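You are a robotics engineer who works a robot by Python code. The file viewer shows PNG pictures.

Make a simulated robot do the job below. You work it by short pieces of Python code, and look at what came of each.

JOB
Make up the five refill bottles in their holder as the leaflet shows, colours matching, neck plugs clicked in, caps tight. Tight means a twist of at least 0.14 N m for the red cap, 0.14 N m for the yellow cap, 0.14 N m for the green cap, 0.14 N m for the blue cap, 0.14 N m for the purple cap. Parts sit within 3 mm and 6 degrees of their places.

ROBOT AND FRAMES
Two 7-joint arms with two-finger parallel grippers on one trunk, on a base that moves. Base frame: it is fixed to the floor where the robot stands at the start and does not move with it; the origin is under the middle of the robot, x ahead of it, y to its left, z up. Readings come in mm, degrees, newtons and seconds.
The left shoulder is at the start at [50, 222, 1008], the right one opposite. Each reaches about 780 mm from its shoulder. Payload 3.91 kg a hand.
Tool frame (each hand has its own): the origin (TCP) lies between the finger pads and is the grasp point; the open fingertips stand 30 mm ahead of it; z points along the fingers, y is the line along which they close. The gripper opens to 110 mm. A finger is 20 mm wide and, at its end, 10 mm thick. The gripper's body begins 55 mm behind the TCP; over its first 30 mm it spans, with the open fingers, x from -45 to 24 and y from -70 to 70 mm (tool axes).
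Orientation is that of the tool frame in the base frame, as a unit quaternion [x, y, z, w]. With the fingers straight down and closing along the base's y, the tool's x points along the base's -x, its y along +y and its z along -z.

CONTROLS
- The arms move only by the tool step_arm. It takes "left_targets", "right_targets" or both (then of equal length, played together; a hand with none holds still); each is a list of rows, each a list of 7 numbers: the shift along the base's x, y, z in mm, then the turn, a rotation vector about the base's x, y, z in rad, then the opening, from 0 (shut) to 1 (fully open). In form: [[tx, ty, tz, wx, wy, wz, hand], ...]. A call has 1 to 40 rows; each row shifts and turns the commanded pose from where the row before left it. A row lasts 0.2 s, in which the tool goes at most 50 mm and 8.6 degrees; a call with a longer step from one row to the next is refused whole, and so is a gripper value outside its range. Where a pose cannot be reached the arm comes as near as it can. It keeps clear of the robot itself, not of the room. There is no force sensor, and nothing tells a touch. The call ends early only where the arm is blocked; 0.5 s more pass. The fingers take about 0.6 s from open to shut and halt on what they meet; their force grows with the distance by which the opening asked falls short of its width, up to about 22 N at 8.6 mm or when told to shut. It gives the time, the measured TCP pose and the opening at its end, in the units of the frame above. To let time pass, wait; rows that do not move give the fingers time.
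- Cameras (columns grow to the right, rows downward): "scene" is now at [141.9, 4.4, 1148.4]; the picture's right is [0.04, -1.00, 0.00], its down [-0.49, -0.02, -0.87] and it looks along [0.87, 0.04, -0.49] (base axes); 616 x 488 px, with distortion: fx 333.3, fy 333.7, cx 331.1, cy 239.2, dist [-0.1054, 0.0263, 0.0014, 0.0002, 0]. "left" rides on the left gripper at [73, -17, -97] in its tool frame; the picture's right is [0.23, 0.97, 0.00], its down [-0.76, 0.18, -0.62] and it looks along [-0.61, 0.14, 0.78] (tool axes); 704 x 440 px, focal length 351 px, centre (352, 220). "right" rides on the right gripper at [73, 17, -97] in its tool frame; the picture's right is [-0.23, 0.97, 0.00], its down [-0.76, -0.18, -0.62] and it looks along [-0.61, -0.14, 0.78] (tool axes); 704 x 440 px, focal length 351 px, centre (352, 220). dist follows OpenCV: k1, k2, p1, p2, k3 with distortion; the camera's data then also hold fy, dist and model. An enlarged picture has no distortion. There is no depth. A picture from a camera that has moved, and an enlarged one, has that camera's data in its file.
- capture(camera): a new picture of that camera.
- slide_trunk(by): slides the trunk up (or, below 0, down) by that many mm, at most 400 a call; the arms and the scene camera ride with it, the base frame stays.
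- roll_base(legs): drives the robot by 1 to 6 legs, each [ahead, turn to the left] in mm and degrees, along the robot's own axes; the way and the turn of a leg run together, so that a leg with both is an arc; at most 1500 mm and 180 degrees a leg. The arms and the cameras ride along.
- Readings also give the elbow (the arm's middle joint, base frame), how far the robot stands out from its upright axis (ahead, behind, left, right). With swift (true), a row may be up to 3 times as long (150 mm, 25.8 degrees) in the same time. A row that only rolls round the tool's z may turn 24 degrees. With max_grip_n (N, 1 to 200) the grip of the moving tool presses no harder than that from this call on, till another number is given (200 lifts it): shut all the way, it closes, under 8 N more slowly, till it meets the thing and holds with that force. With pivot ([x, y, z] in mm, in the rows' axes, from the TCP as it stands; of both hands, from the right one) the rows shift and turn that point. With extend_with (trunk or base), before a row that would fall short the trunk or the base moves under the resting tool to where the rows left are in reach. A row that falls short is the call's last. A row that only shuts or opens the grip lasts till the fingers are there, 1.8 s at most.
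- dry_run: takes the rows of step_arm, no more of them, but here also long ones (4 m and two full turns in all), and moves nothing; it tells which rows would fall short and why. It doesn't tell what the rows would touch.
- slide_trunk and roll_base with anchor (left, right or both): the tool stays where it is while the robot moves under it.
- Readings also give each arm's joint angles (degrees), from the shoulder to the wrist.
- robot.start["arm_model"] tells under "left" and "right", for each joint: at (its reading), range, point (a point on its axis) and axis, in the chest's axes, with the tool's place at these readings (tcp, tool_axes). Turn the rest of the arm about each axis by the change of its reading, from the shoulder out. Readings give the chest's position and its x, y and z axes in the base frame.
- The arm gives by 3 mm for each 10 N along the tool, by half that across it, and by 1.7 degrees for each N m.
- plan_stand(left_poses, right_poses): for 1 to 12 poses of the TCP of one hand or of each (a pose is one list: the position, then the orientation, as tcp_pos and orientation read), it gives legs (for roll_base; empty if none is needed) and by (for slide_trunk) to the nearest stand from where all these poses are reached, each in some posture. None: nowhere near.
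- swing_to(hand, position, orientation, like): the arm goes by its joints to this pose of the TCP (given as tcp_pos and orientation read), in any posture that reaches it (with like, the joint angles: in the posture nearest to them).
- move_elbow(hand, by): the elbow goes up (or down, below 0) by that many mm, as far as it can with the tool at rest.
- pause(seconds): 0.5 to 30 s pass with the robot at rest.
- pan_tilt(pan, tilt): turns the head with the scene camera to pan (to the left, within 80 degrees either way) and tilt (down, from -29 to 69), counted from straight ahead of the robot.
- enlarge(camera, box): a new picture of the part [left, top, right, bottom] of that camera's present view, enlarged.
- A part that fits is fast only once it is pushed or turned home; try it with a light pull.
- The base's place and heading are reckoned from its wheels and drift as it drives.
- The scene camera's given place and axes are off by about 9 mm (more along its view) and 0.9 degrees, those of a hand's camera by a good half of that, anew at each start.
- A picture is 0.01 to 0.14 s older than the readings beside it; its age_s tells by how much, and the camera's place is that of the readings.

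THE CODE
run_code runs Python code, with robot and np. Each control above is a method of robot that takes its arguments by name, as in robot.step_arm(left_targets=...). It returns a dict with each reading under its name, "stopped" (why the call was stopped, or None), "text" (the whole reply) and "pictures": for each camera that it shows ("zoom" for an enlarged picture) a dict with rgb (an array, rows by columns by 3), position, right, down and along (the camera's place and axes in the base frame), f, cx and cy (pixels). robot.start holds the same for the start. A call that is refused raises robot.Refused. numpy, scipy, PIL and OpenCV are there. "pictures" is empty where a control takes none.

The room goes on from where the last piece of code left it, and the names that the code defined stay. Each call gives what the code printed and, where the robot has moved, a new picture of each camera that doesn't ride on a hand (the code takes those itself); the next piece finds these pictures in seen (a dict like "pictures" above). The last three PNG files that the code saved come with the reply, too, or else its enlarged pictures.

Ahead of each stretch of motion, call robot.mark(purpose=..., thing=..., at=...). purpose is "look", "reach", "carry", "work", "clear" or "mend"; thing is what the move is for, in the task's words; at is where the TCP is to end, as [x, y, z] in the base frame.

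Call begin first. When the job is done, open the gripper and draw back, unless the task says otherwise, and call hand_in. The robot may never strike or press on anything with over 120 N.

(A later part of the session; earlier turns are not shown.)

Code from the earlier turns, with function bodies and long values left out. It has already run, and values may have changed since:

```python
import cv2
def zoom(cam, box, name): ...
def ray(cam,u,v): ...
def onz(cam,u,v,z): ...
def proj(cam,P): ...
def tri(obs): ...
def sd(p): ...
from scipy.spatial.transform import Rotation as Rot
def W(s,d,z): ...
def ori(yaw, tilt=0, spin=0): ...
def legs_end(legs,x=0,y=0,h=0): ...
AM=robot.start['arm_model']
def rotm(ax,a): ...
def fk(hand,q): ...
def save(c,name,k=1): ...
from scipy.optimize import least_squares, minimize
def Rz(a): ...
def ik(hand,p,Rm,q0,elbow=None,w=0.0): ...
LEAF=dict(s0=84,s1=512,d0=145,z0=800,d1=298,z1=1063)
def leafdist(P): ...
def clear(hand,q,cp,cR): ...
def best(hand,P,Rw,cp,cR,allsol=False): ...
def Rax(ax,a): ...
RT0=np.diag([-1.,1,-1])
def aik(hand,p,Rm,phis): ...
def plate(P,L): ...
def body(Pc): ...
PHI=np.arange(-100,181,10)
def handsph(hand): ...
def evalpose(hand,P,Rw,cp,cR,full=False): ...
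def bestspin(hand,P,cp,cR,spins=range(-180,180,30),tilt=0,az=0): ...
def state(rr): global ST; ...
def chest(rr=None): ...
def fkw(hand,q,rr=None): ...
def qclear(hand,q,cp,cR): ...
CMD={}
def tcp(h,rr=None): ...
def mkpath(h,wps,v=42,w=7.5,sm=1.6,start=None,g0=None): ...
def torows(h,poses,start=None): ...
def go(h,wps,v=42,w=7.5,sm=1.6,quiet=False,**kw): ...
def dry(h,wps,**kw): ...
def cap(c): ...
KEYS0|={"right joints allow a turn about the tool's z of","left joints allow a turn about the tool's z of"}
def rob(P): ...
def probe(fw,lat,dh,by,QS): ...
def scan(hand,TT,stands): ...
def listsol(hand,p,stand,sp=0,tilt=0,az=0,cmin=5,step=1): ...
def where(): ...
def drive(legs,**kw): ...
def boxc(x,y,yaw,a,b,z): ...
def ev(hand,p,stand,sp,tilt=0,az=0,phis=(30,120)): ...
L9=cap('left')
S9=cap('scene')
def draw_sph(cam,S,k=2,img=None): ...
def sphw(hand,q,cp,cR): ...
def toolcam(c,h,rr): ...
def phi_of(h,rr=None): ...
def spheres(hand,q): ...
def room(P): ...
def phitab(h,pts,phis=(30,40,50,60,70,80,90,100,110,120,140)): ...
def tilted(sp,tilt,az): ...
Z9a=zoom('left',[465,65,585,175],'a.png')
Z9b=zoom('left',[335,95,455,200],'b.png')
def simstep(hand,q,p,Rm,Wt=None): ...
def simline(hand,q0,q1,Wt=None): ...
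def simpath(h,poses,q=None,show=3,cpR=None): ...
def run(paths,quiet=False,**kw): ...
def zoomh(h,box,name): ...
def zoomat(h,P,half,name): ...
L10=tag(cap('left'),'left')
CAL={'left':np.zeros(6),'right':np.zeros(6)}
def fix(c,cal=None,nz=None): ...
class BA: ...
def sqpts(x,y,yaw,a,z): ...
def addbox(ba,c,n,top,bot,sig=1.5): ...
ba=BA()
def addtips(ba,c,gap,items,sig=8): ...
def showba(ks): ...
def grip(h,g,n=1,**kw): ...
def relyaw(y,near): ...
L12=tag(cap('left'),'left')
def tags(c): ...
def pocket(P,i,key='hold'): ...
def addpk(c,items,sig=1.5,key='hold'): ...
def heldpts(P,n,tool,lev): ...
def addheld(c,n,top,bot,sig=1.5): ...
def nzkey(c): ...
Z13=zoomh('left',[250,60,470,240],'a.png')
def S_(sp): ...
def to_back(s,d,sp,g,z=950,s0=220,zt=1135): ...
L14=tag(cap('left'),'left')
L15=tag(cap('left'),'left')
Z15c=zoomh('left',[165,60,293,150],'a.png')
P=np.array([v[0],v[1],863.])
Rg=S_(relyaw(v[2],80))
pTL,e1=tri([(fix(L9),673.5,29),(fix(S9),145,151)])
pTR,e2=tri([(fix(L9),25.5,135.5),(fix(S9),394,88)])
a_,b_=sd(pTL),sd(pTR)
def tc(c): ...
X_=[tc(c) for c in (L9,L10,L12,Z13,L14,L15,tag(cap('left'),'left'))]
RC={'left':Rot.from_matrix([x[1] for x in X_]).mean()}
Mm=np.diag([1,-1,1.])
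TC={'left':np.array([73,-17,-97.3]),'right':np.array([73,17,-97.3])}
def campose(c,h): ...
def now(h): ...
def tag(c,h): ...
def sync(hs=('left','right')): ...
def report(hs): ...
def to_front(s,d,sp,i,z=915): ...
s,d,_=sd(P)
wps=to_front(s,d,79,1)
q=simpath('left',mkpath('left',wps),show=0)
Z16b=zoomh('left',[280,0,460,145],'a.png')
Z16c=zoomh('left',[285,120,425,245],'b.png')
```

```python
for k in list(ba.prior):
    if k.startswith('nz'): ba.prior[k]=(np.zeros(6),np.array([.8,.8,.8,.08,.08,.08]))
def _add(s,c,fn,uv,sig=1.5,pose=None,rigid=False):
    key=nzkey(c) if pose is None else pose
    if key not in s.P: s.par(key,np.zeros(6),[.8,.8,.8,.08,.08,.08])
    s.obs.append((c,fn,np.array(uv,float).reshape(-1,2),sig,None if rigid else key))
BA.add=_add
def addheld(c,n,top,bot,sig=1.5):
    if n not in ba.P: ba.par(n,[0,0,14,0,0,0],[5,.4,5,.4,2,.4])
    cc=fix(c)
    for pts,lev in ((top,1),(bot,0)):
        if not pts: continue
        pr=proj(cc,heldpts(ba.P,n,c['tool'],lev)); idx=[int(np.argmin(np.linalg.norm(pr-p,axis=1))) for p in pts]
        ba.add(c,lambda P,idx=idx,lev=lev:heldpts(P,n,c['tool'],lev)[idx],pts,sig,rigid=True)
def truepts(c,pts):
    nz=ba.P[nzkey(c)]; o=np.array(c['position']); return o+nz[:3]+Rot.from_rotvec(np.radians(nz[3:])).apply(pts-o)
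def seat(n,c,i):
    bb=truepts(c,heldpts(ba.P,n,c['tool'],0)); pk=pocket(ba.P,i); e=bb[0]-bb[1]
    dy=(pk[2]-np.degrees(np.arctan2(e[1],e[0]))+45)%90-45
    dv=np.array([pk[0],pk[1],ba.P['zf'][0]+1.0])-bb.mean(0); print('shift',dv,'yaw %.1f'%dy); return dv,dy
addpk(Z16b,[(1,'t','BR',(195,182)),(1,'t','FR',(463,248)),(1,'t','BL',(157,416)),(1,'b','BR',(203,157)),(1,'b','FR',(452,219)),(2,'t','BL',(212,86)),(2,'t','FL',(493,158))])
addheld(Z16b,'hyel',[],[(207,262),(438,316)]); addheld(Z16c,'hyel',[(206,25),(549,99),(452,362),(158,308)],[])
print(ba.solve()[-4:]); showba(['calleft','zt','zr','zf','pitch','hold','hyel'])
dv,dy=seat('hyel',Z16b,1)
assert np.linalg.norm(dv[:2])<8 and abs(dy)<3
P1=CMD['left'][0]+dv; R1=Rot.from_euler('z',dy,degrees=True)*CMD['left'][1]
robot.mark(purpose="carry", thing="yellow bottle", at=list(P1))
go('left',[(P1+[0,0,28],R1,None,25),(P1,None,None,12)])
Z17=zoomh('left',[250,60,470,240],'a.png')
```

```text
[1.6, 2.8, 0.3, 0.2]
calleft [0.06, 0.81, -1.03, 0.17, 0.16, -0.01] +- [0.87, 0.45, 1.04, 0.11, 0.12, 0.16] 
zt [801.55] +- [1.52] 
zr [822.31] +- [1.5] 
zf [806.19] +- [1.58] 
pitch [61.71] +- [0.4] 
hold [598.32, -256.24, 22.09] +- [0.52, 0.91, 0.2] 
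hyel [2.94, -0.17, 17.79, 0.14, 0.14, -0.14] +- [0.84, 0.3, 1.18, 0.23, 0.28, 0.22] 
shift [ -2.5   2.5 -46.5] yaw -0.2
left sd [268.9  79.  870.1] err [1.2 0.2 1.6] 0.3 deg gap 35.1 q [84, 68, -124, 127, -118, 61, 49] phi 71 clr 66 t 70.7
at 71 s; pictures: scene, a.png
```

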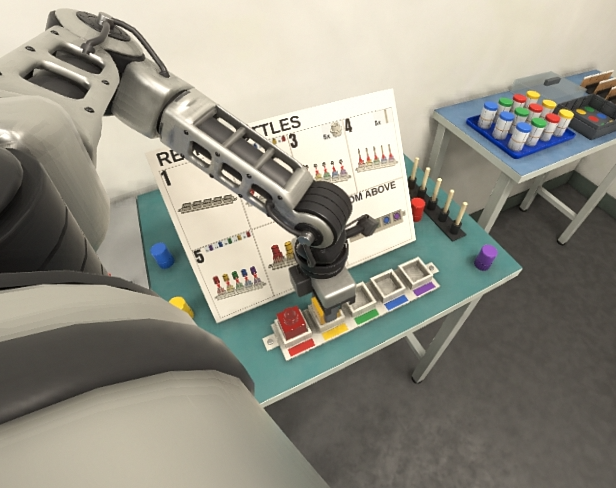

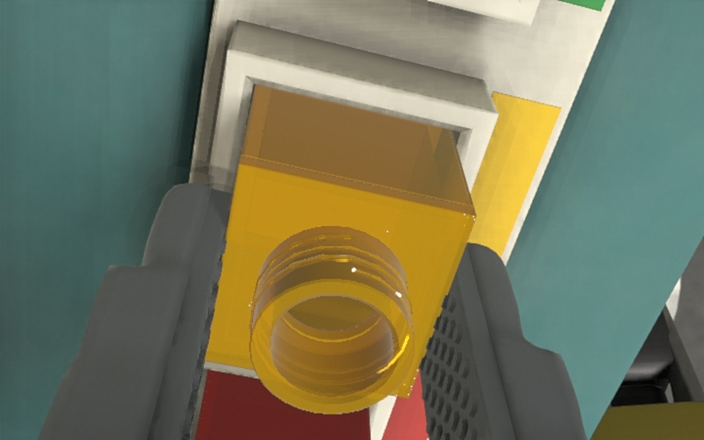

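```python
def release_up(h,g,dz=55,thing='',more=[],v=42):
    p,R=CMD[h]; robot.mark(purpose="clear", thing=thing, at=list(p+[0,0,dz]))
    g0=ST[h+'_finger_gap']/110
    return [(p,R,(g0+g)/2),(p,R,g)]+mkpath(h,[(p+[0,0,dz],None,g,32)]+more,g0=g,v=v)
v=ba.P['blue']; s,d,_=sd([v[0],v[1],0]); sp=relyaw(v[2],100)
pa=release_up('left',0.5,50,'yellow bottle',to_back(s,d,sp,0.53,s0=270))
run({'left':pa[:4]},quiet=True) if False else None
robot.mark(purpose="reach", thing="blue bottle", at=list(W(s,d,950)))
simpath('left',pa,show=0)
run({'left':pa})
Z18=zoomat('left',W(s,d,835),55,'a.png')
P=np.array([v[0],v[1],862.]); simpath('left',mkpath('left',[(P,None,0.5)],v=25),show=0)
Z18s=zoom('scene',[255,280,365,365],'b.png')
```

```text
min clr 32
left sd [215.7 445.6 948.1] err [ 0.5  1.3 -1.9] 0.4 deg gap 58.7 q [91, 82, -112, 62, -80, 72, -12] phi 71 clr 72 t 75.6
min clr 40
at 76 s; pictures: scene, a.png, b.png
```

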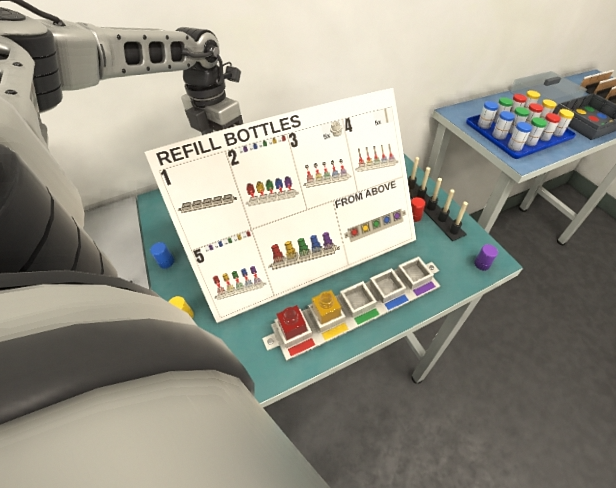

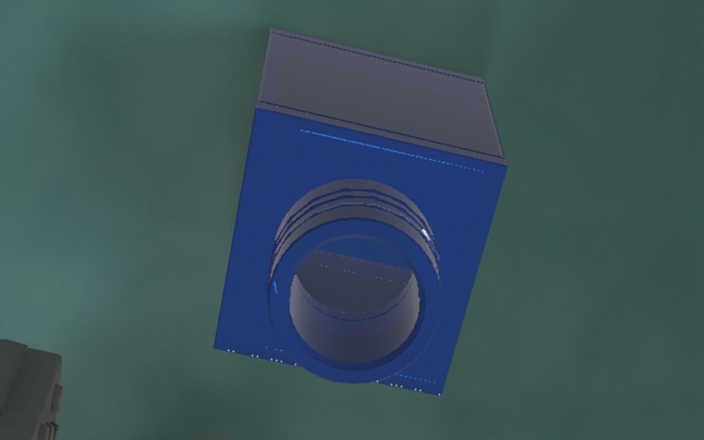

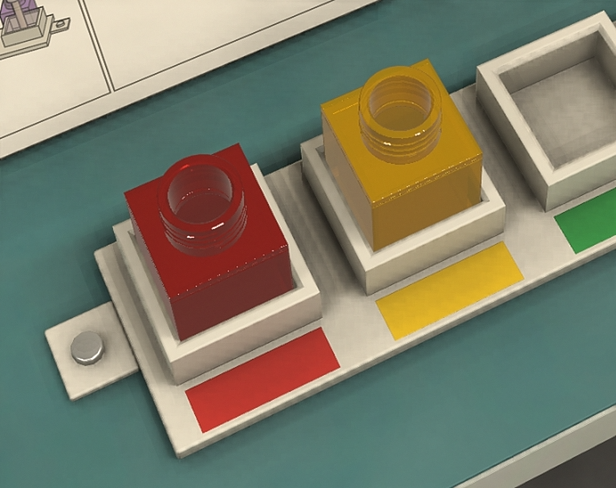

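```python
addbox(ba,Z18,'blue',[(256,106),(507,166),(442,396),(214,348)],[(270,28),(484,79)])
print(ba.solve()[-2:]); showba(['blue'])
v=ba.P['blue']; P=np.array([v[0],v[1],862.]); sp=relyaw(v[2],100)
robot.mark(purpose="reach", thing="blue bottle", at=list(P))
go('left',[(P,S_(sp),0.5)],v=30); grip('left',0)
s,d,_=sd(P); wps=to_front(s,d,sp,3)
q=simpath('left',mkpath('left',wps),show=0)
assert 33<ST['left_finger_gap']<38
robot.mark(purpose="carry", thing="blue bottle", at=list(wps[-1][0]))
go('left',wps)
Z19b=zoomh('left',[280,0,460,145],'a.png'); Z19c=zoomh('left',[285,120,425,245],'b.png')
```

```text
[0.4, 0.3]
blue [939.91, -126.32, 140.55] +- [0.56, 0.65, 0.27] (array([216.8, 444.2]), 'yaw 28.8')
left sd [215.5 444.2 861.1] err [-0.4  1.2 -0.9] 0.5 deg gap 55.8 q [76, 74, -114, 53, -68, 58, -17] phi 56 clr 38 t 76.9
left sd [215.6 444.2 861.4] err [-0.4  1.1 -0.6] 0.5 deg gap 35.5 q [76, 74, -114, 53, -68, 58, -17] phi 56 clr 38 t 77.9
min clr 45
left sd [394.6  81.4 914.4] err [ 1.1  2.  -0.6] 0.2 deg gap 35.5 q [87, 52, -110, 107, -99, 69, 39] phi 77 clr 85 t 82.7
at 83 s; pictures: scene, a.png, b.png
```

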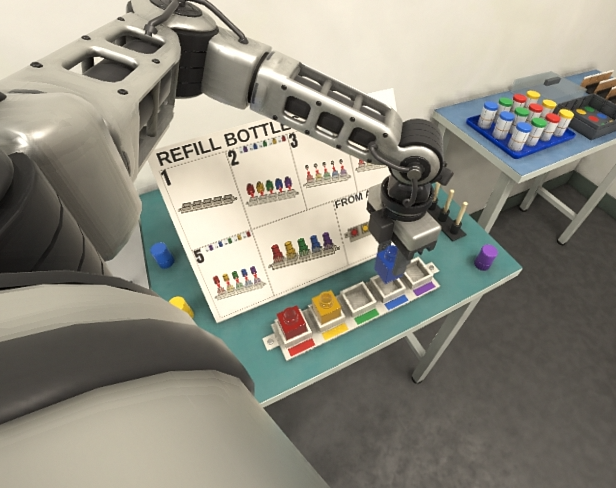

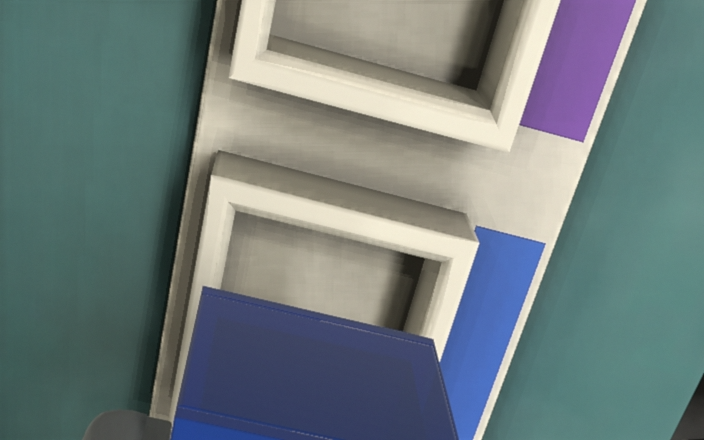

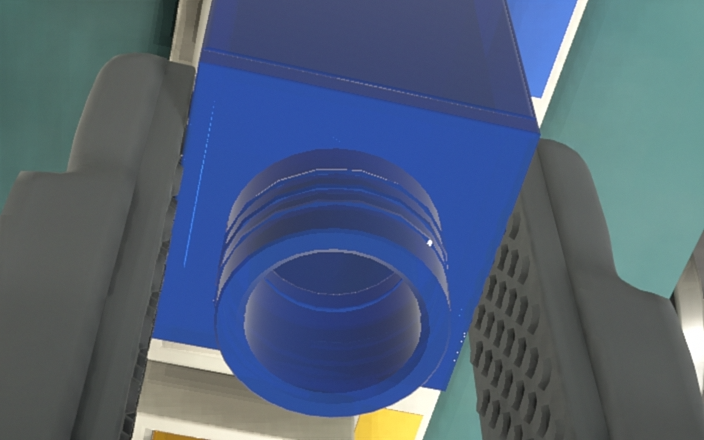

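```python
addpk(Z19b,[(3,'t','BR',(211,175)),(3,'t','FR',(479,241)),(3,'b','BR',(219,151)),(3,'b','FR',(468,213)),(4,'t','BL',(229,78)),(4,'t','FL',(510,151))])
addheld(Z19b,'hblu',[],[(203,286),(433,339)]); addheld(Z19c,'hblu',[(199,61),(540,134),(445,391),(152,338)],[])
print(ba.solve()[-3:]); showba(['calleft','zt','zr','zf','pitch','hold','hblu'])
dv,dy=seat('hblu',Z19b,3)
assert np.linalg.norm(dv[:2])<8 and abs(dy)<3
P1=CMD['left'][0]+dv; R1=Rot.from_euler('z',dy,degrees=True)*CMD['left'][1]
robot.mark(purpose="carry", thing="blue bottle", at=list(P1))
go('left',[(P1+[0,0,28],R1,None,25),(P1,None,None,12)])
Z20=zoomh('left',[250,60,470,240],'a.png')
```

```text
[0.5, 0.4, 0.3]
calleft [0.46, 1.04, -1.33, 0.17, 0.21, 0.12] +- [0.81, 0.38, 1.01, 0.1, 0.11, 0.14] 
zt [801.8] +- [1.37] 
zr [822.29] +- [1.3] 
zf [806.22] +- [1.45] 
pitch [61.84] +- [0.27] 
hold [598.36, -256.71, 21.96] +- [0.47, 0.81, 0.16] 
hblu [0.32, -0.17, 15.76, 0.02, 0.27, -0.02] +- [0.75, 0.24, 1.13, 0.22, 0.28, 0.22] 
shift [ -2.6  -2.9 -47.4] yaw -0.3
left sd [396.9  77.8 869. ] err [1.3 1.3 1.4] 0.2 deg gap 35.5 q [81, 48, -112, 102, -103, 64, 39] phi 75 clr 66 t 84.0
at 84 s; pictures: scene, a.png
```

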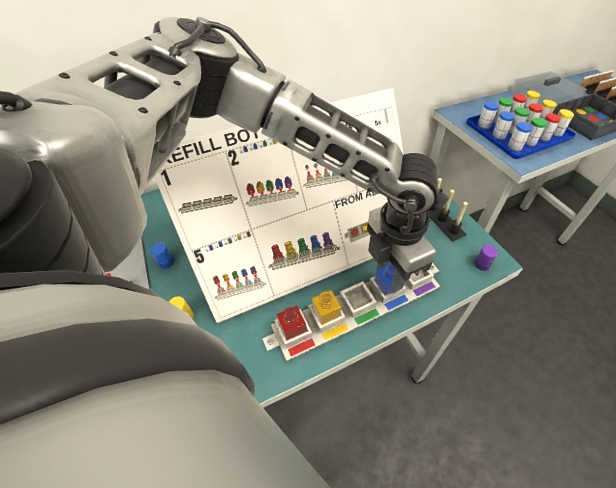

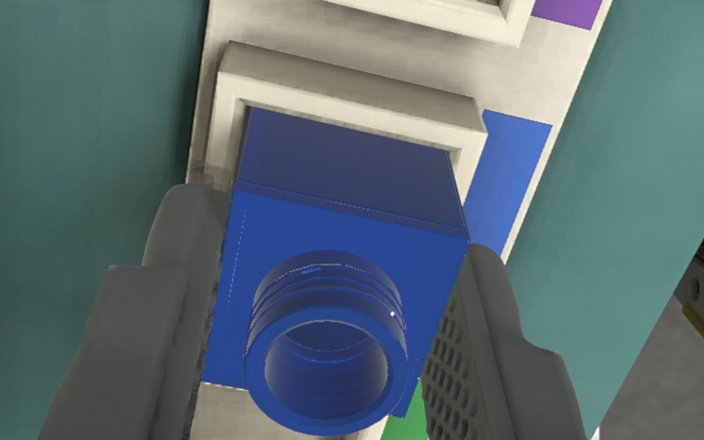

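```python
v=ba.P['green']; s,d,_=sd([v[0],v[1],0]); sp=relyaw(v[2],90)
more=[(W(370,135,990),S_(90),0.53),(W(290,230,1120),None,0.53),(W(170,350,1140),S_(sp),0.53),(W(s,d+5,1075),None,0.53),(W(s,d,950),None,0.53)]
pa=release_up('left',0.5,50,'blue bottle',more)
robot.mark(purpose="reach", thing="green bottle", at=list(W(s,d,950)))
q=simpath('left',pa,show=0)
run({'left':pa})
Z21=zoomat('left',W(s,d,835),55,'a.png'); L21=tag(cap('left'),'left'); save(L21,'b.png')
P=np.array([v[0],v[1],862.]); simpath('left',mkpath('left',[(P,None,0.5)],v=25),show=0)
Z21c=zoomat('left',W(35,327,830),55,'c.png')
```

```text
min clr 35
left sd [119.  421.1 951.4] err [3.5 3.  1.4] 0.2 deg gap 58.4 q [109, 104, -120, 80, -92, 78, -46] phi 83 clr 47 t 89.3
min clr 36
at 89 s; pictures: scene, a.png, b.png, c.png
```

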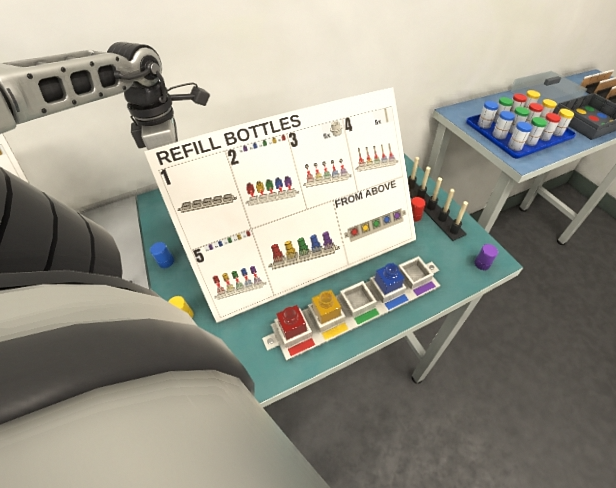

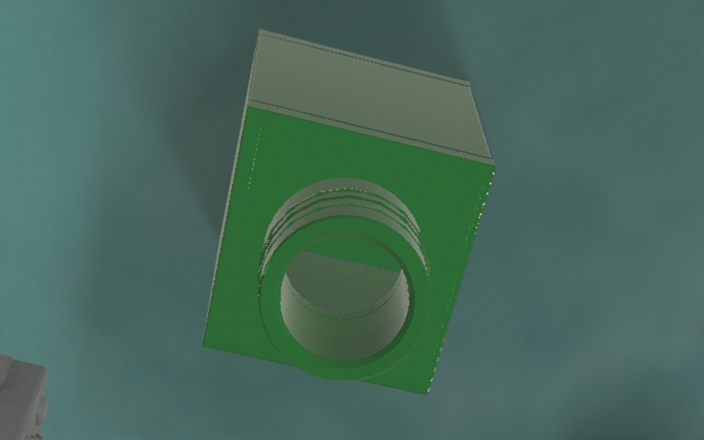

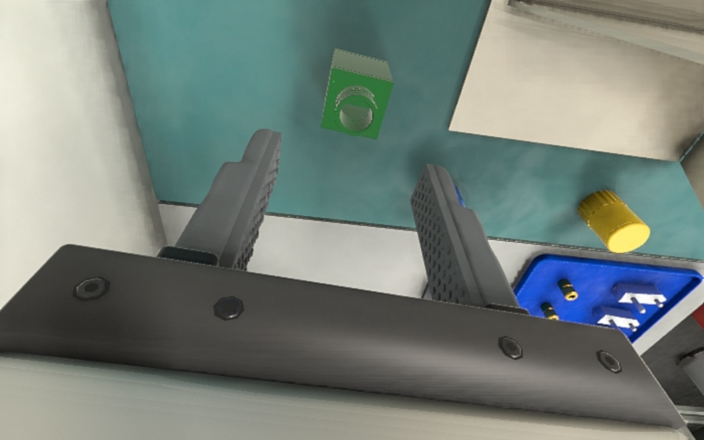

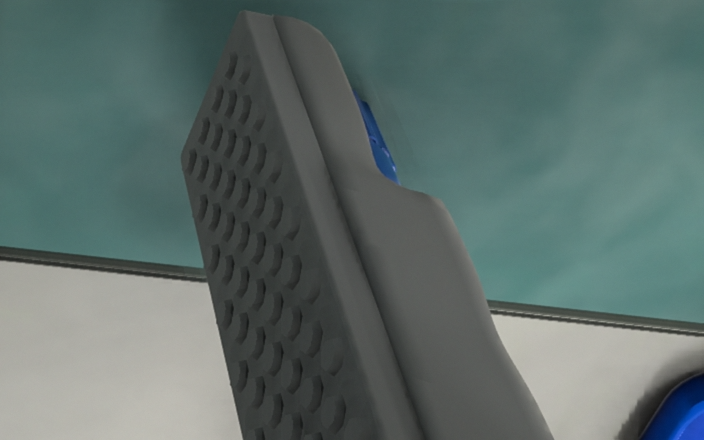

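```python
addbox(ba,Z21,'green',[(248,104),(495,166),(429,394),(204,346)],[(259,29),(470,82)])
print(ba.solve()[-2:]); showba(['green',nzkey(Z21)])
v=ba.P['green']; P=np.array([v[0],v[1],862.]); sp=relyaw(v[2],90)
act=truepts(Z21,Z21['tool'][0][None])[0]; off=act-CMD['left'][0]; print('offset',off, tcp('left')[0]-CMD['left'][0])
robot.mark(purpose="reach", thing="green bottle", at=list(P))
go('left',[(P-off*[0.7,0.7,0],S_(sp),0.5)],v=30); grip('left',0)
s,d,_=sd(P); wps=to_front(s,d,sp,2)
q=simpath('left',mkpath('left',wps),show=0)
assert 33<ST['left_finger_gap']<38
robot.mark(purpose="carry", thing="green bottle", at=list(wps[-1][0]))
go('left',wps)
Z22b=zoomh('left',[280,0,460,145],'a.png'); Z22c=zoomh('left',[285,120,425,245],'b.png')
```

```text
[0.6, 0.3]
green [878.83, -46.7, 16.89] +- [0.54, 0.71, 0.25] (array([120.2, 417. ]), 'yaw -4.9')
nz[920.0, -109.0, 1048.5] [-0.35, -0.92, -0.31, -0.04, 0.02, 0.01] +- [0.53, 0.57, 0.62, 0.08, 0.08, 0.08] 
offset [3.1 2.  1. ] [1.3 1.7 0.4]
left sd [117.6 417.2 862.1] err [1.4 3.9 0.1] 0.3 deg gap 55.0 q [98, 93, -135, 72, -77, 54, -48] phi 58 clr 38 t 90.8
left sd [117.6 417.4 862.1] err [1.5 4.  0.1] 0.3 deg gap 35.4 q [97, 93, -135, 72, -77, 54, -48] phi 58 clr 38 t 91.8
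min clr 37
left sd [334.5  80.9 913.7] err [ 1.8  1.  -1.3] 0.2 deg gap 35.4 q [81, 62, -106, 120, -106, 72, 42] phi 80 clr 85 t 96.8
at 97 s; pictures: scene, a.png, b.png
```

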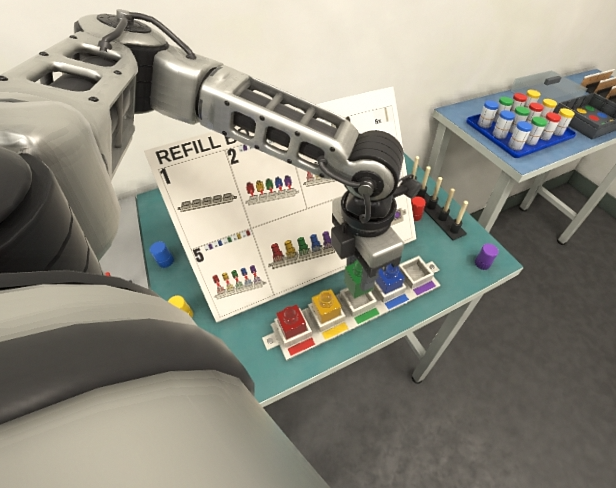

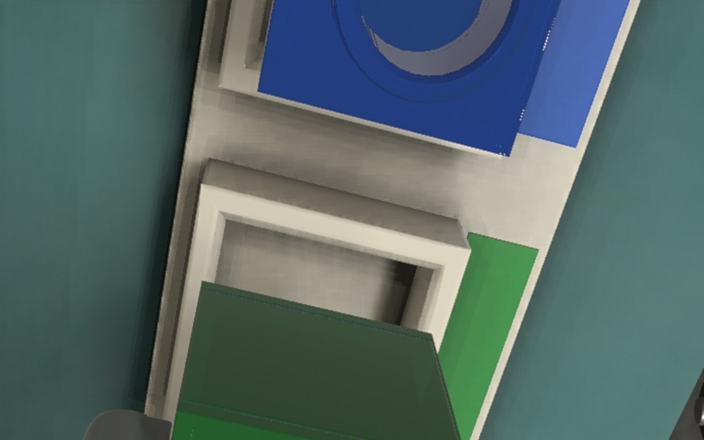

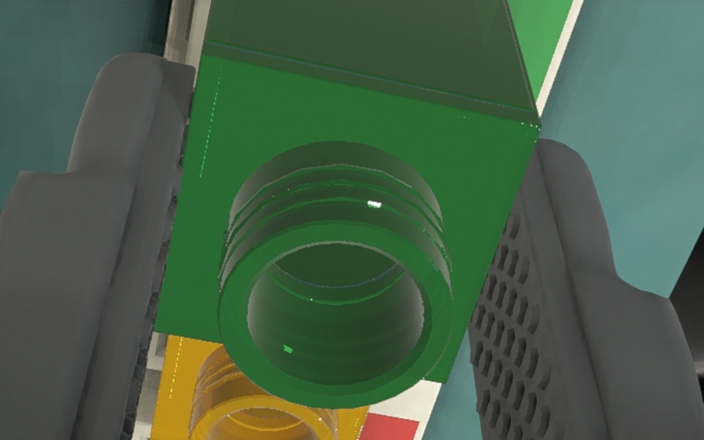

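```python
addpk(Z22b,[(2,'t','BR',(202,184)),(2,'t','FR',(471,250)),(2,'t','BL',(165,418)),(2,'b','BR',(210,159)),(2,'b','FR',(460,221)),(3,'t','BL',(218,86))])
addheld(Z22b,'hgrn',[],[(202,281),(433,334)]); addheld(Z22c,'hgrn',[(201,55),(542,127),(447,383),(155,331)],[])
print(ba.solve()[-3:]); showba(['calleft','zt','zr','zf','pitch','hold','hgrn'])
dv,dy=seat('hgrn',Z22b,2)
assert np.linalg.norm(dv[:2])<8 and abs(dy)<3
P1=CMD['left'][0]+dv; R1=Rot.from_euler('z',dy,degrees=True)*CMD['left'][1]
robot.mark(purpose="carry", thing="green bottle", at=list(P1))
go('left',[(P1+[0,0,28],R1,None,25),(P1,None,None,12)])
Z23=zoomh('left',[250,60,470,240],'a.png')
for k in CAL: CAL[k]=ba.P['cal'+k].copy()
print('gcap',sd(tri([(fix(Z15c),304,274),(fix(Z9b),283,377)])[0]))
```

```text
[3.2, 0.3, 0.2]
calleft [0.68, 1.03, -1.44, 0.14, 0.19, 0.16] +- [0.78, 0.34, 0.99, 0.09, 0.11, 0.13] 
zt [801.97] +- [1.31] 
zr [822.26] +- [1.25] 
zf [806.21] +- [1.42] 
pitch [61.83] +- [0.25] 
hold [598.39, -256.86, 21.92] +- [0.47, 0.8, 0.14] 
hgrn [0.86, -0.03, 16.48, 0.27, 0.39, -0.07] +- [0.73, 0.21, 1.1, 0.22, 0.27, 0.21] 
shift [ -2.5  -0.5 -46.5] yaw -0.1
left sd [334.5  80.3 869.9] err [3.7 1.3 1.3] 0.2 deg gap 35.4 q [75, 60, -107, 115, -111, 67, 43] phi 78 clr 65 t 98.2
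gcap [280.4 521.3 843.3]
at 98 s; pictures: scene, a.png
```

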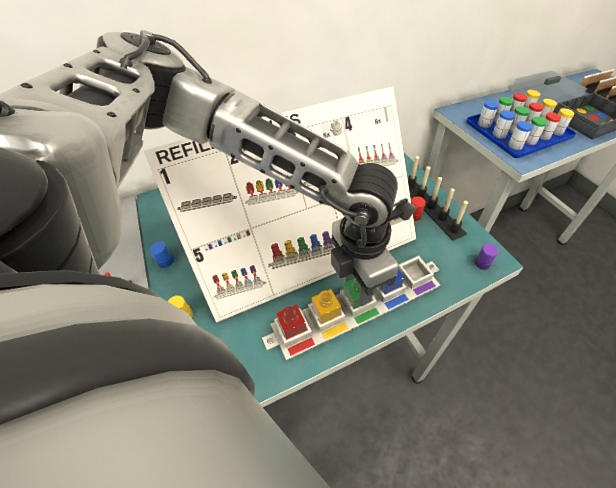

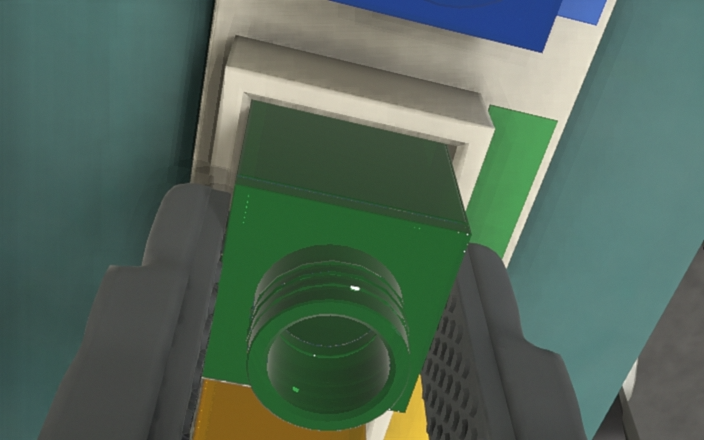

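```python
def handsph(hand):
    sg=-1 if hand=='left' else 1
    return np.array([[0,0,-160,40],[0,0,-130,40],[-10,-38,-82,38],[-10,0,-82,38],[-10,38,-82,38],[82,sg*19,-108,31]],float)
def evalpose(hand,P,Rw,cp,cR,full=False):
    o=aik(hand,cR.T@(P-cp),cR.T@Rw,PHI)
    if o is None: return None
    H=handsph(hand); Hp=P+H[:,:3]@Rw.T
    ch=min((room(Hp)-H[:,3]).min(),(body((Hp-cp)@cR)-H[:,3]).min()+15)
    t=np.linspace(0.35,1,5)[None,:,None]; U=o['sh']*(1-t)+o['el'][:,None]*t
    t=np.linspace(0.1,1,13)[None,:,None]; F=o['el'][:,None]*(1-t)+o['wr']*t
    Pc=np.concatenate([U,F],1); rad=np.r_[[52]*4,60,[50]*4,[39]*7,43,43]
    c=np.minimum((room(Pc@cR.T+cp)-rad).min(1),(body(Pc)-rad).min(1)+25)
    c=np.minimum(c,ch); c=np.minimum(c,np.minimum(o['q']-np.array(AM[hand]['range'])[:,0],np.array(AM[hand]['range'])[:,1]-o['q'])[:,:6].min(1)*8); c=np.minimum(c,(o['q'][:,3]-20)*3)
    c=np.where((o['phi']>=20)&(o['phi']<=130)&(o['q'][:,0]>15),c,-99)
    if full: o['c']=c; return o
    i=np.argmax(c); return c[i],o['phi'][i],o['q'][i]
PL=[(395,478),(431,453),(493,437),(545,454),(590,453)]
TR={**{'p%d'%i:(*p,846) for i,p in enumerate(PL)},'purple':(562,348,865),**{'h%d'%i:(210+61.8*i,79,925) for i in range(5)},'st0':(603,140,900),'st4':(603,310,900),'rcap':(552,210,865),'pcap':(603,40,865)}
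st=[]
for cz,dm in ((1238,-235),(1127,-205)):
    for s0 in (400,440,480,520):
        for hd in (35,45,55,65):
            st.append((s0,int(min(dm,-np.sqrt(max(0,277**2-(615-s0)**2)))),hd,cz))
scan('right',TR,st)
scan('left',{'gcap':(280,521,865)},[(s0,d0,hd,cz) for s0,d0 in ((200,-250),(260,-240)) for hd in (-70,-80) for cz in (1229,1170)])
```

```text
['p0  ', 'p1  ', 'p2  ', 'p3  ', 'p4  ', 'purp', 'h0  ', 'h1  ', 'h2  ', 'h3  ', 'h4  ', 'st0 ', 'st4 ', 'rcap', 'pcap']
r (400, -235, 35, 1238)  ['  - ', '  20', '  29', '  47', '  70', '  20', '  93', ' 108', ' 108', '  48', '  - ', '  59', '  43', '  -4', '  - ']
r (400, -235, 45, 1238)  ['  24', '  41', '  36', '  57', '  74', ' -99', ' 108', ' 118', '  62', '  - ', '  - ', '  50', '  43', '  -4', '  - ']
r (400, -235, 55, 1238)  ['  46', '  45', '  39', '  59', '  74', '  20', ' 118', '  84', '  - ', '  - ', '  - ', '  52', '  43', '  -4', ' -99']
r (400, -235, 65, 1238)  ['  47', '  48', '  49', '  63', '  74', '  19', ' 111', '  25', '  - ', '  - ', '  - ', '  59', '  43', '  -4', ' -99']
r (440, -235, 35, 1238)  ['  - ', '   9', '  29', '  52', '  72', '  20', '  84', '  99', ' 112', '  95', '  25', '  59', '  43', '  -4', '  - ']
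r (440, -235, 45, 1238)  ['   4', '  38', '  39', '  63', '  74', '  20', ' 103', ' 113', ' 111', '  35', '  - ', '  32', '  43', '  -4', '  - ']
r (440, -235, 55, 1238)  ['  41', '  45', '  43', '  66', '  74', '  20', ' 118', ' 118', '  54', '  - ', '  - ', '  25', '  43', '  -4', '  - ']
r (440, -235, 65, 1238)  ['  47', '  50', '  44', '  66', '  74', '  20', ' 118', '  79', '  - ', '  - ', '  - ', '  37', '  43', '  -4', '  - ']
r (480, -241, 35, 1238)  ['  - ', '  - ', '  22', '  44', '  58', '  20', '  73', '  91', ' 106', ' 113', '  75', '  10', '  43', '  -4', '  - ']
r (480, -241, 45, 1238)  ['  - ', '  27', '  37', '  65', '  74', '  20', '  94', ' 105', ' 118', '  90', '  16', '  34', '  43', '  -4', '  - ']
r (480, -241, 55, 1238)  ['  25', '  42', '  44', '  70', '  74', '  20', ' 111', ' 118', ' 114', '  30', '  - ', '  15', '  43', '  -4', '  - ']
r (480, -241, 65, 1238)  ['  46', '  48', '  46', ' -99', '  74', '  20', ' 118', ' 118', '  53', '  - ', '  - ', '  17', '  43', '  -4', '  - ']
r (520, -260, 35, 1238)  ['  - ', '  - ', '  - ', '  - ', ' -28', '  20', '  61', '  82', ' 100', ' 118', ' 116', '  59', '  43', '  -4', '  28']
r (520, -260, 45, 1238)  ['  - ', '  - ', '  26', '  52', '  66', '  20', '  86', ' 102', ' 117', ' 118', '  80', '  59', '  43', '  -4', '  - ']
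r (520, -260, 55, 1238)  ['  - ', '  25', '  39', '  65', '  74', '  12', ' 108', ' 118', ' 118', '  97', '  21', '  35', '  43', '  -4', '  - ']
r (520, -260, 65, 1238)  ['  15', '  41', '  41', '  67', '  74', '  20', ' 118', ' 118', ' 118', '  39', '  - ', '  24', '  43', '  -4', '  - ']
r (400, -205, 35, 1127)  ['   6', '  20', '  34', '  67', '  74', '  20', '  89', '  98', '  50', '  - ', '  - ', '  - ', '  43', '  -4', '  - ']
r (400, -205, 45, 1127)  ['  18', '  23', '  37', '  68', ' -99', '  20', ' 101', '  81', '  - ', '  - ', '  - ', '  - ', '  43', '  -4', '  - ']
r (400, -205, 55, 1127)  ['  10', '  10', '  37', '  65', '  74', '  20', ' 116', '  13', '  - ', '  - ', '  - ', '  - ', '  43', '  -4', '  - ']
r (400, -205, 65, 1127)  ['  10', '  62', '  41', '  61', '  74', '  20', '  46', '  - ', '  - ', '  - ', '  - ', '  - ', '  31', '  -4', '  - ']
r (440, -214, 35, 1127)  ['  -4', '  12', '  37', '  72', '  74', '  20', '  80', '  96', ' 105', '  25', '  - ', '  - ', ' -99', ' -99', '  - ']
r (440, -214, 45, 1127)  ['  16', '  22', '  41', '  74', '  74', '  20', '  94', ' 108', '  51', '  - ', '  - ', '  - ', '  43', '  -4', '  - ']
r (440, -214, 55, 1127)  ['  20', '  21', '  40', '  72', '  74', '  20', ' 113', '  83', '  - ', '  - ', '  - ', '  - ', '  43', '  -4', '  - ']
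r (440, -214, 65, 1127)  [' -99', '  29', '  41', '  66', '  74', '  20', ' 118', '  15', '  - ', '  - ', '  - ', '  - ', '  43', '  - ', '  - ']
r (480, -241, 35, 1127)  ['  - ', ' -10', '  29', '  66', '  74', '  20', '  75', '  90', ' 106', ' 109', '  22', '  - ', '  43', '  -4', '  - ']
r (480, -241, 45, 1127)  [' -11', '  10', '  37', '  72', '  74', '  20', '  94', ' 104', ' 118', '  40', '  - ', '  - ', '  43', '  -4', '  - ']
r (480, -241, 55, 1127)  ['   9', '  17', '  38', '  72', '  74', '  20', ' 109', ' 118', '  65', '  - ', '  - ', '  - ', '  43', '  -4', '  - ']
r (480, -241, 65, 1127)  ['  11', ' -99', '  37', '  68', '  74', '  20', ' 118', '  91', '  - ', '  - ', '  - ', '  - ', '  43', '  -4', '  - ']
r (520, -260, 35, 1127)  ['  - ', '  - ', '  17', '  51', '  71', '  20', '  65', '  84', ' 102', ' 118', '  97', '  43', '  43', '  -4', '  - ']
r (520, -260, 45, 1127)  ['  - ', '  -8', '  33', '  69', '  74', '  20', '  89', ' 102', ' 115', ' 117', '  28', '  - ', ' -99', '  -4', '  - ']
r (520, -260, 55, 1127)  [' -14', '   9', '  37', '  73', '  74', '  20', ' 103', ' 117', ' 118', '  47', '  - ', '  - ', '  43', '  -4', '  - ']
r (520, -260, 65, 1127)  ['   3', '  12', ' -99', '  70', '  74', '  20', ' 118', '  95', '  74', '  - ', '  - ', '  - ', '  43', '  -4', '  - ']
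                         ['gcap']
l (200, -250, -70, 1229) ['   5']
l (200, -250, -70, 1170) ['  26']
l (200, -250, -80, 1229) ['  33']
l (200, -250, -80, 1170) [' -99']
l (260, -240, -70, 1229) ['  50']
l (260, -240, -70, 1170) ['  30']
l (260, -240, -80, 1229) [' -11']
l (260, -240, -80, 1170) ['  50']
at 98 s; pictures: none, as the robot has not moved
```

```python
q0=np.array(ST['right_joint angles']); cp,cR=chest()
def swingdev(h,qa,qb,n=21):
    Ps=np.array([fk(h,qa+(qb-qa)*t)[0] for t in np.linspace(0,1,n)]); a,b=Ps[0],Ps[-1]; L=np.linalg.norm(b-a)+1e-6; u=(b-a)/L
    t=np.clip((Ps-a)@u,0,L); dev=np.linalg.norm(Ps-a-t[:,None]*u,axis=1).max()
    return dev,min(a[2],b[2])-Ps[:,2].min(),np.linalg.norm(np.diff(Ps,axis=0),axis=1).sum()
res=[]
for x in (300,380,460):
  for y in (-250,-350,-450):
    for z in (-70,-110):
      for sp in (0,45,90):
        o=aik('right',np.array([x,y,z],float),ori(0,0,sp).as_matrix(),np.arange(60,141,10))
        if o is None: continue
        for q,ph,mg in zip(o['q'],o['phi'],o['mg']):
            if q[0]<15 or q[1]>90 or mg<3: continue
            res.append((*np.round(swingdev('right',q0,q)),(x,y,z,sp,ph),np.round(q)))
for sgn in (1,-1):
    rs=sorted([x for x in res if x[4][5]*sgn>0],key=lambda x:x[0])
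    for x in rs[:6]: print(x)
print(q0,fk('right',q0)[0])
```

```text
(np.float64(422.0), np.float64(0.0), np.float64(1232.0), (300, -250, -70, 0, np.float64(100.0)), array([  98.,   68.,  -70.,  131.,  -69.,  108., -113.]))
(np.float64(422.0), np.float64(0.0), np.float64(1232.0), (300, -250, -70, 45, np.float64(100.0)), array([  98.,   68.,  -70.,  131.,  -69.,  108., -158.]))
(np.float64(422.0), np.float64(0.0), np.float64(1232.0), (300, -250, -70, 90, np.float64(100.0)), array([ 98.,  68., -70., 131., -69., 108., 157.]))
(np.float64(438.0), np.float64(0.0), np.float64(1267.0), (300, -250, -110, 0, np.float64(100.0)), array([  86.,   70.,  -66.,  134.,  -77.,  105., -114.]))
(np.float64(438.0), np.float64(0.0), np.float64(1267.0), (300, -250, -110, 45, np.float64(100.0)), array([  86.,   70.,  -66.,  134.,  -77.,  105., -159.]))
(np.float64(438.0), np.float64(0.0), np.float64(1267.0), (300, -250, -110, 90, np.float64(100.0)), array([ 86.,  70., -66., 134., -77., 105., 156.]))
(np.float64(598.0), np.float64(0.0), np.float64(1870.0), (300, -350, -110, 0, np.float64(100.0)), array([  60.,   88.,  -42.,  128.,  101., -105.,   42.]))
(np.float64(598.0), np.float64(0.0), np.float64(1870.0), (300, -350, -110, 45, np.float64(100.0)), array([  60.,   88.,  -42.,  128.,  101., -105.,   -3.]))
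(np.float64(598.0), np.float64(0.0), np.float64(1870.0), (300, -350, -110, 90, np.float64(100.0)), array([  60.,   88.,  -42.,  128.,  101., -105.,  -48.]))
(np.float64(615.0), np.float64(0.0), np.float64(1885.0), (300, -250, -70, 0, np.float64(100.0)), array([  98.,   68.,  -70.,  131.,  111., -108.,   67.]))
(np.float64(615.0), np.float64(0.0), np.float64(1885.0), (300, -250, -70, 45, np.float64(100.0)), array([  98.,   68.,  -70.,  131.,  111., -108.,   22.]))
(np.float64(615.0), np.float64(0.0), np.float64(1885.0), (300, -250, -70, 90, np.float64(100.0)), array([  98.,   68.,  -70.,  131.,  111., -108.,  -23.]))
[131.5 -14.  125.8 120.8  60.6  53.8   1.5] [ 319.7 -399.5 -167.9]
at 98 s; pictures: none, as the robot has not moved
```

```python
def fkv(hand,Q):
    Q=np.radians(np.atleast_2d(Q)); sg=1 if hand=='left' else -1
    R3=Rax('y',-Q[:,0])@Rax('x',sg*Q[:,1])@Rax('z',sg*Q[:,2]); el=np.array([50,222.2*sg,0])+R3@np.array([20,0,-297.6])
    R4=R3@Rax('y',-Q[:,3]); wr=el+R4@np.array([-20,0,-288.]); R7=R4@Rax('z',sg*Q[:,4])@Rax('y',-Q[:,5])@Rax('z',sg*Q[:,6])@RT0
    return wr+R7[:,:,2]*190,R7,el,wr
print(fkv('right',q0)[0])
def sdev(qa,qb):
    Q=qa+(qb-qa)*np.linspace(0,1,17)[:,None]; Ps,_,el,wr=fkv('right',Q); a,b=Ps[0],Ps[-1]; L=np.linalg.norm(b-a)+1e-6; u=(b-a)/L
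    t=np.clip((Ps-a)@u,0,L); dev=np.linalg.norm(Ps-a-t[:,None]*u,axis=1).max()
    bc=min(body(Ps).min()-60,body(el).min()-50,body(wr).min()-60)
    return dev,min(a[2],b[2])-Ps[:,2].min(),np.linalg.norm(np.diff(Ps,axis=0),axis=1).sum(),bc,Ps
rg=np.array(AM['right']['range'],float)
from scipy.optimize import differential_evolution
outs=[]
for tgt in ([60,88,-42,128,101,-105,42],[98,55,-75,100,95,-107,25],[98,55,-75,100,-85,107,-155]):
    tgt=np.array(tgt,float)
    def cost(x):
        qm=np.r_[x,(q0[6]+tgt[6])/2]; c=0
        for a,b in ((q0,qm),(qm,tgt)):
            dev,sink,L,bc,_=sdev(a,b); c+=L+2*np.abs(b-a).max()+20*max(0,dev-170)+20*max(0,sink-35)+20*max(0,20-bc)
        return c
    o=differential_evolution(cost,[(a+8,b-8) for a,b in rg[:6]],seed=1,maxiter=60,popsize=15,tol=1e-3,polish=False)
    qm=np.r_[o.x,(q0[6]+tgt[6])/2]; outs.append((qm,tgt)); print(round(o.fun),np.round(qm),fkv('right',qm)[0],fkv('right',tgt)[0],np.round(sdev(q0,qm)[:4]),np.round(sdev(qm,tgt)[:4]))
```

```text
[[ 319.8 -399.5 -168. ]]
1626 [ -7.  -4.  81.  95. 138. -85.  22.] [[ 202.4 -501.8 -191.1]] [[ 298.9 -351.5 -112.2]] [169.  28. 515.  35.] [165.   0. 588.  42.]
1779 [ -5.  37.  64.  51. 152. -93.  13.] [[ 260.6 -643.3 -146.5]] [[ 447.4 -271.1  -55.5]] [153.  33. 650. 115.] [ 76.   0. 557. 236.]
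1488 [ 31.  11.  34.  59.  16. 107. -77.] [[ 361.8 -481.9  -88.1]] [[ 447.4 -271.1  -55.5]] [170.   3. 469. 115.] [170.   0. 600. 135.]
at 98 s; pictures: none, as the robot has not moved
```

```python
more=[(W(320,135,990),S_(90),0.5),(W(250,230,1125),S_(80),0.5),(W(130,400,1140),S_(60),0.5)]
pa=release_up('left',0.5,50,'green bottle',more)
robot.mark(purpose="reach", thing="green cap", at=list(W(130,400,1140)))
q=simpath('left',pa,show=0)
run({'left':pa})
Z24s=zoom('scene',[255,250,445,365],'a.png')
robot.mark(purpose="reach", thing="green cap", at=list(W(305,430,1140)))
legs=[[0,-14],[75,0],[105,14]]
X=ST['robot x, y, heading']; e=legs_end(legs,*X); print(sd([e[0],e[1],0]),e[2]-21.8)
drive(legs)
L25=tag(cap('left'),'left'); save(L25,'b.png'); report(['left'])
```

```text
min clr 34
left sd [ 130.7  403.1 1141.9] err [3.1 0.5 1.9] 0.4 deg gap 55.0 q [103, 101, -80, 84, -95, 112, -67] phi 108 clr 95 t 102.6
[ 257.7 -242.8    0. ] -71.6
stopped None {}
robot s,d 253 -240 rel heading -71.3 chest [ 255.1 -242.2 1228.8]
left sd [ 305.7  428.3 1140.3] err [0. 0. 0.] 0.0 deg gap 55.0 q [103, 101, -80, 84, -95, 112, -66] phi 108 clr 108 t 105.6
at 106 s; pictures: scene, a.png, b.png
```

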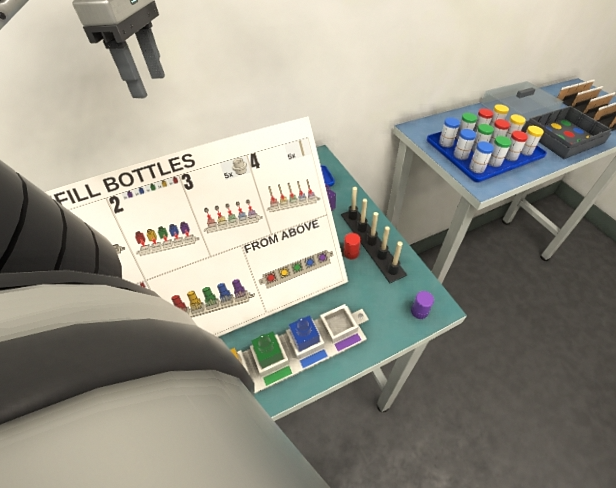

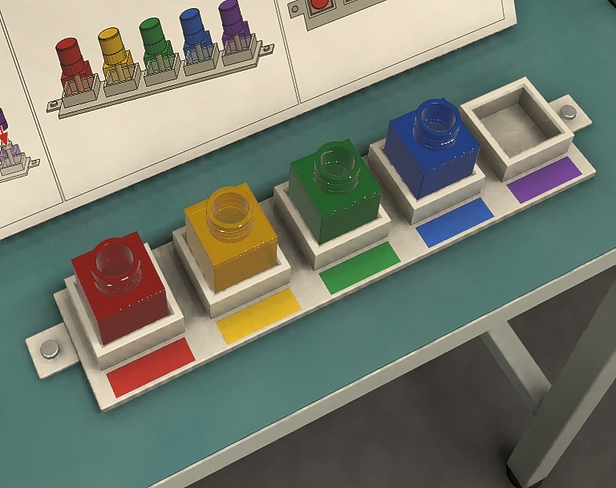

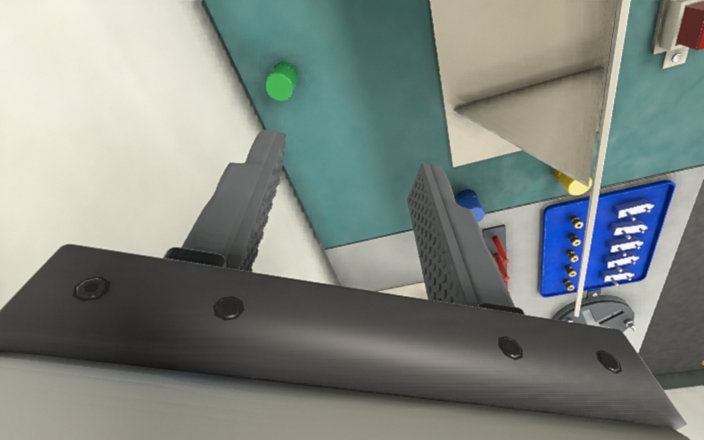

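```python
from scipy.ndimage import map_coordinates, gaussian_filter
def circ(cn,r,ang,Rm=None):
    a=np.radians(ang); L=np.stack([r*np.cos(a),r*np.sin(a),0*a],1)
    return np.array(cn)+(L if Rm is None else L@Rm.T)
def viewaz(c,cn):
    v=np.array(c['position'])-cn; return np.degrees(np.arctan2(v[1],v[0]))
def snap(c,uv,nrm,R,pol=0):
    if '_s' not in c: c['_s']=gaussian_filter(c['rgb'].astype(float),(1,1,0))
    im=c['_s']; t=np.arange(-R-1,R+1.01,0.5); X=uv[:,None,:]+t[None,:,None]*nrm[:,None,:]
    V=np.stack([map_coordinates(im[...,k],[X[...,1],X[...,0]],order=1,mode='nearest') for k in range(3)],-1)
    D=V[:,4:]-V[:,:-4]; G=np.linalg.norm(D,axis=-1) if pol==0 else np.maximum(pol*D.mean(-1)*1.7,0); tt=t[2:-2]
    G=G*np.exp(-0.5*(tt/(R*1.2))**2); i=np.clip(G.argmax(1),1,len(tt)-2); n=np.arange(len(uv))
    a,b,d=G[n,i-1],G[n,i],G[n,i+1]; off=np.clip(0.5*(a-d)/np.minimum(a-2*b+d,-1e-6),-1,1)*0.5
    ok=(uv[:,0]>2)&(uv[:,1]>2)&(uv[:,0]<im.shape[1]-3)&(uv[:,1]<im.shape[0]-3)
    return uv+(tt[i]+off)[:,None]*nrm,b*ok
def fitmodel(items,x0,Rs=(12,6,3),prior=None,gmin=5):
    """items: list of (camera, fn(x)->(centre,r,Rm or None), arcs (deg, from the direction to the camera), polarity)"""
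    x=np.array(x0,float); its=[]
    for it in items:
        c,fn,arcs=it[:3]; pol=it[3] if len(it)>3 else 0; cc=c if c.get('fixed') else fixc(c)
        az=viewaz(cc,fn(x)[0]); its.append((cc,fn,az+np.concatenate([np.arange(a,b,4.) for a,b in arcs]),pol))
    for R in Rs:
        T=[]
        for cc,fn,ang,pol in its:
            cn,r,Rm=fn(x); uv=proj(cc,circ(cn,r,ang,Rm)); tg=proj(cc,circ(cn,r,ang+1,Rm))-uv; tg/=np.linalg.norm(tg,axis=1)[:,None]
            n=np.stack([tg[:,1],-tg[:,0]],1); n*=np.sign(((uv-proj(cc,cn))*n).sum(1))[:,None]
            e,g=snap(cc,uv,n,R,pol); T.append((e,n,g>gmin))
        def f(x,split=False):
            o=[]
            for (cc,fn,ang,pol),(e,n,m) in zip(its,T):
                cn,r,Rm=fn(x); o.append((((proj(cc,circ(cn,r,ang,Rm))-e)*n).sum(1))[m])
            if split: return o
            if prior is not None: o.append((x-np.array(x0))/np.array(prior)*2)
            return np.concatenate(o)
        x=least_squares(f,x,loss='cauchy',f_scale=max(R/5,0.8)).x
    q=[(int((np.abs(r_)<1.5).sum()),len(it[2])) for r_,it in zip(f(x,True),its)]
    return x,q
def fixc(c):
    if '_f' not in c or np.any(c['_f'][0]!=CAL[c['hand']]):
        o=fix(c); o['fixed']=True; o.pop('_f',None); c['_f']=(CAL[c['hand']].copy(),o)
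    return c['_f'][1]
def drawc(c,cs,name=None,img=None):
    im=c['rgb'].copy() if img is None else img; cc=fixc(c)
    for cn,r,*Rm in cs:
        for p in proj(cc,circ(cn,r,np.arange(0,360,6.),Rm[0] if Rm else None)): cv2.circle(im,(int(round(p[0]*8)),int(round(p[1]*8))),6,(255,0,255),-1,cv2.LINE_AA,3)
    if name: save(im,name)
    return im
ZT=801.8
g0=W(280.4,521.3,843.5)
it=[(c,lambda x:(x[:3],x[3],None),[(95,265)]) for c in (Z15c,Z9b)]+[(c,lambda x:(np.array([x[0],x[1],ZT]),x[4],None),[(-75,75)]) for c in (Z15c,Z9b)]
x,q=fitmodel(it,[*g0,14.8,15.5],Rs=(14,8,4)); print(sd(x[:3]),x[3:],q)
cs=[(x[:3],x[3]),([x[0],x[1],ZT],x[4]),([x[0],x[1],ZT+15],x[4])]
drawc(Z15c,cs,'a.png'); drawc(Z9b,cs,'b.png')
print('now',sd(onz(fix(L25),279.5,86,844)))
phitab('left',[(280,521,950,60),(280,521,860,60),(280,521,860,90),(280,521,860,0)])
```

```text
[280.2 520.9 845.8] [15.  15.7] [(42, 43), (21, 43), (23, 38), (17, 38)]
now [281.6 519.4 844. ]
                           [30, 40, 50, 60, 70, 80, 90, 100, 110, 120, 140]
(280, 521, 950, 60)          -   -   -   -  22  22  22  22  22  19  -3 [  11.   62.   32.   51. -140.  101.  -98.]
(280, 521, 860, 60)         22  22  22  22  22  18   8   0 -10 -19 -34 [  15.   57.   26.   37. -142.   86. -103.]
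(280, 521, 860, 90)         22  22  22  22  22  18   8   0 -10 -19 -34 [  15.   57.   26.   37. -142.   86.  -73.]
(280, 521, 860, 0)          50  49  43  36  27  18   8   0 -10 -19 -34 [  15.   57.   26.   37. -142.   86. -163.]
at 106 s; pictures: a.png, b.png
```

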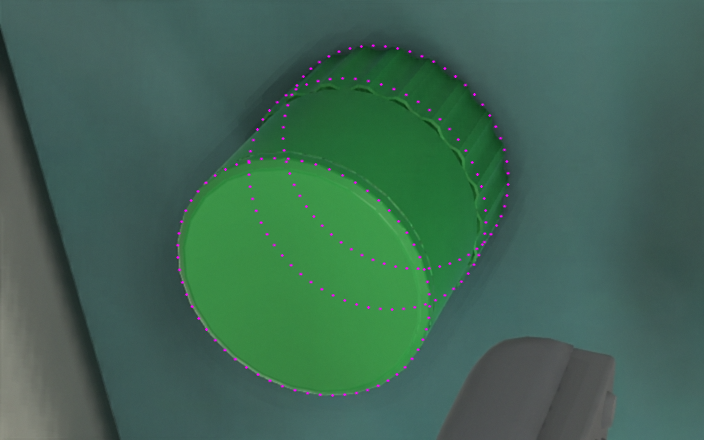

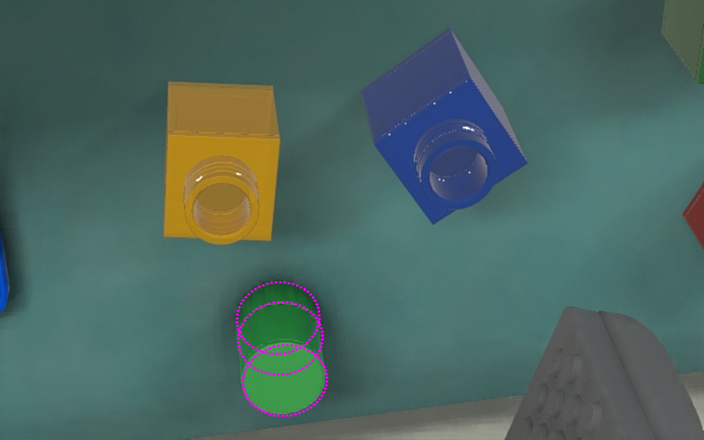

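```python
P=W(281,520,945)
wps=[(W(284,510,1060),S_(25),0.45),(P,S_(20),0.45)]
simpath('left',mkpath('left',wps+[(W(281,520,856),None,None)]),show=2)
robot.mark(purpose="reach", thing="green cap", at=list(P))
go('left',wps)
Z26=zoomat('left',W(281,520,830),55,'a.png'); save(cap('left'),'b.png')
CAPH=44.2
def fitcap(c,P0,zt=None,name=None):
    it=[(c,lambda x:(x[:3],15.0,None),[(95,265)]),(c,lambda x:(x[:3]-[0,0,CAPH],15.6,None),[(-70,70)])]
    x,q=fitmodel(it,P0,Rs=(30,14,6,3),prior=[50,50,0.6]); print('cap top',sd(x),q)
    drawc(c,[(x,15),(x-[0,0,CAPH],15.6)],name); return x
xg=fitcap(Z26,W(281,520,846),name='a.png')
simpath('left',mkpath('left',[(W(281,520,856),None,None)]),show=1)
```

```text
[ 301.  447. 1122.] [102. 101. -83.  80. -96. 108. -78.] e 0.0 clr 99 phi 106
[ 292.  479. 1090.] [ 99.  99. -87.  71. -96. 101. -99.] e 0.1 clr 72 phi 101
[ 285.  508. 1052.] [  96.   95.  -92.   60.  -92.   93. -118.] e 0.0 clr 49 phi 94
[282. 517. 978.] [  89.   92. -104.   55.  -82.   78. -125.] e 0.0 clr 42 phi 77
[281. 520. 900.] [  78.   84. -115.   46.  -63.   64. -134.] e 0.0 clr 40 phi 56
[281. 520. 856.] [  66.   77. -117.   37.  -49.   58. -140.] e 0.0 clr 40 phi 42
min clr 40
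left sd [279.8 520.9 945.1] err [0.3 1.5 0.1] 0.3 deg gap 49.4 q [80, 90, -104, 51, -74, 71, -130] phi 68 clr 40 t 108.0
cap top [280.1 520.9 844.5] [(43, 43), (25, 35)]
[281. 520. 933.] [  79.   88. -106.   50.  -72.   69. -130.] e 0.0 clr 40 phi 65
[281. 520. 900.] [  73.   85. -109.   46.  -64.   64. -133.] e 0.0 clr 40 phi 57
[281. 520. 868.] [  66.   80. -112.   40.  -55.   60. -137.] e 0.0 clr 40 phi 48
[281. 520. 856.] [  63.   78. -112.   37.  -51.   59. -139.] e 0.0 clr 40 phi 45
min clr 40
at 108 s; pictures: scene, b.png, a.png
```

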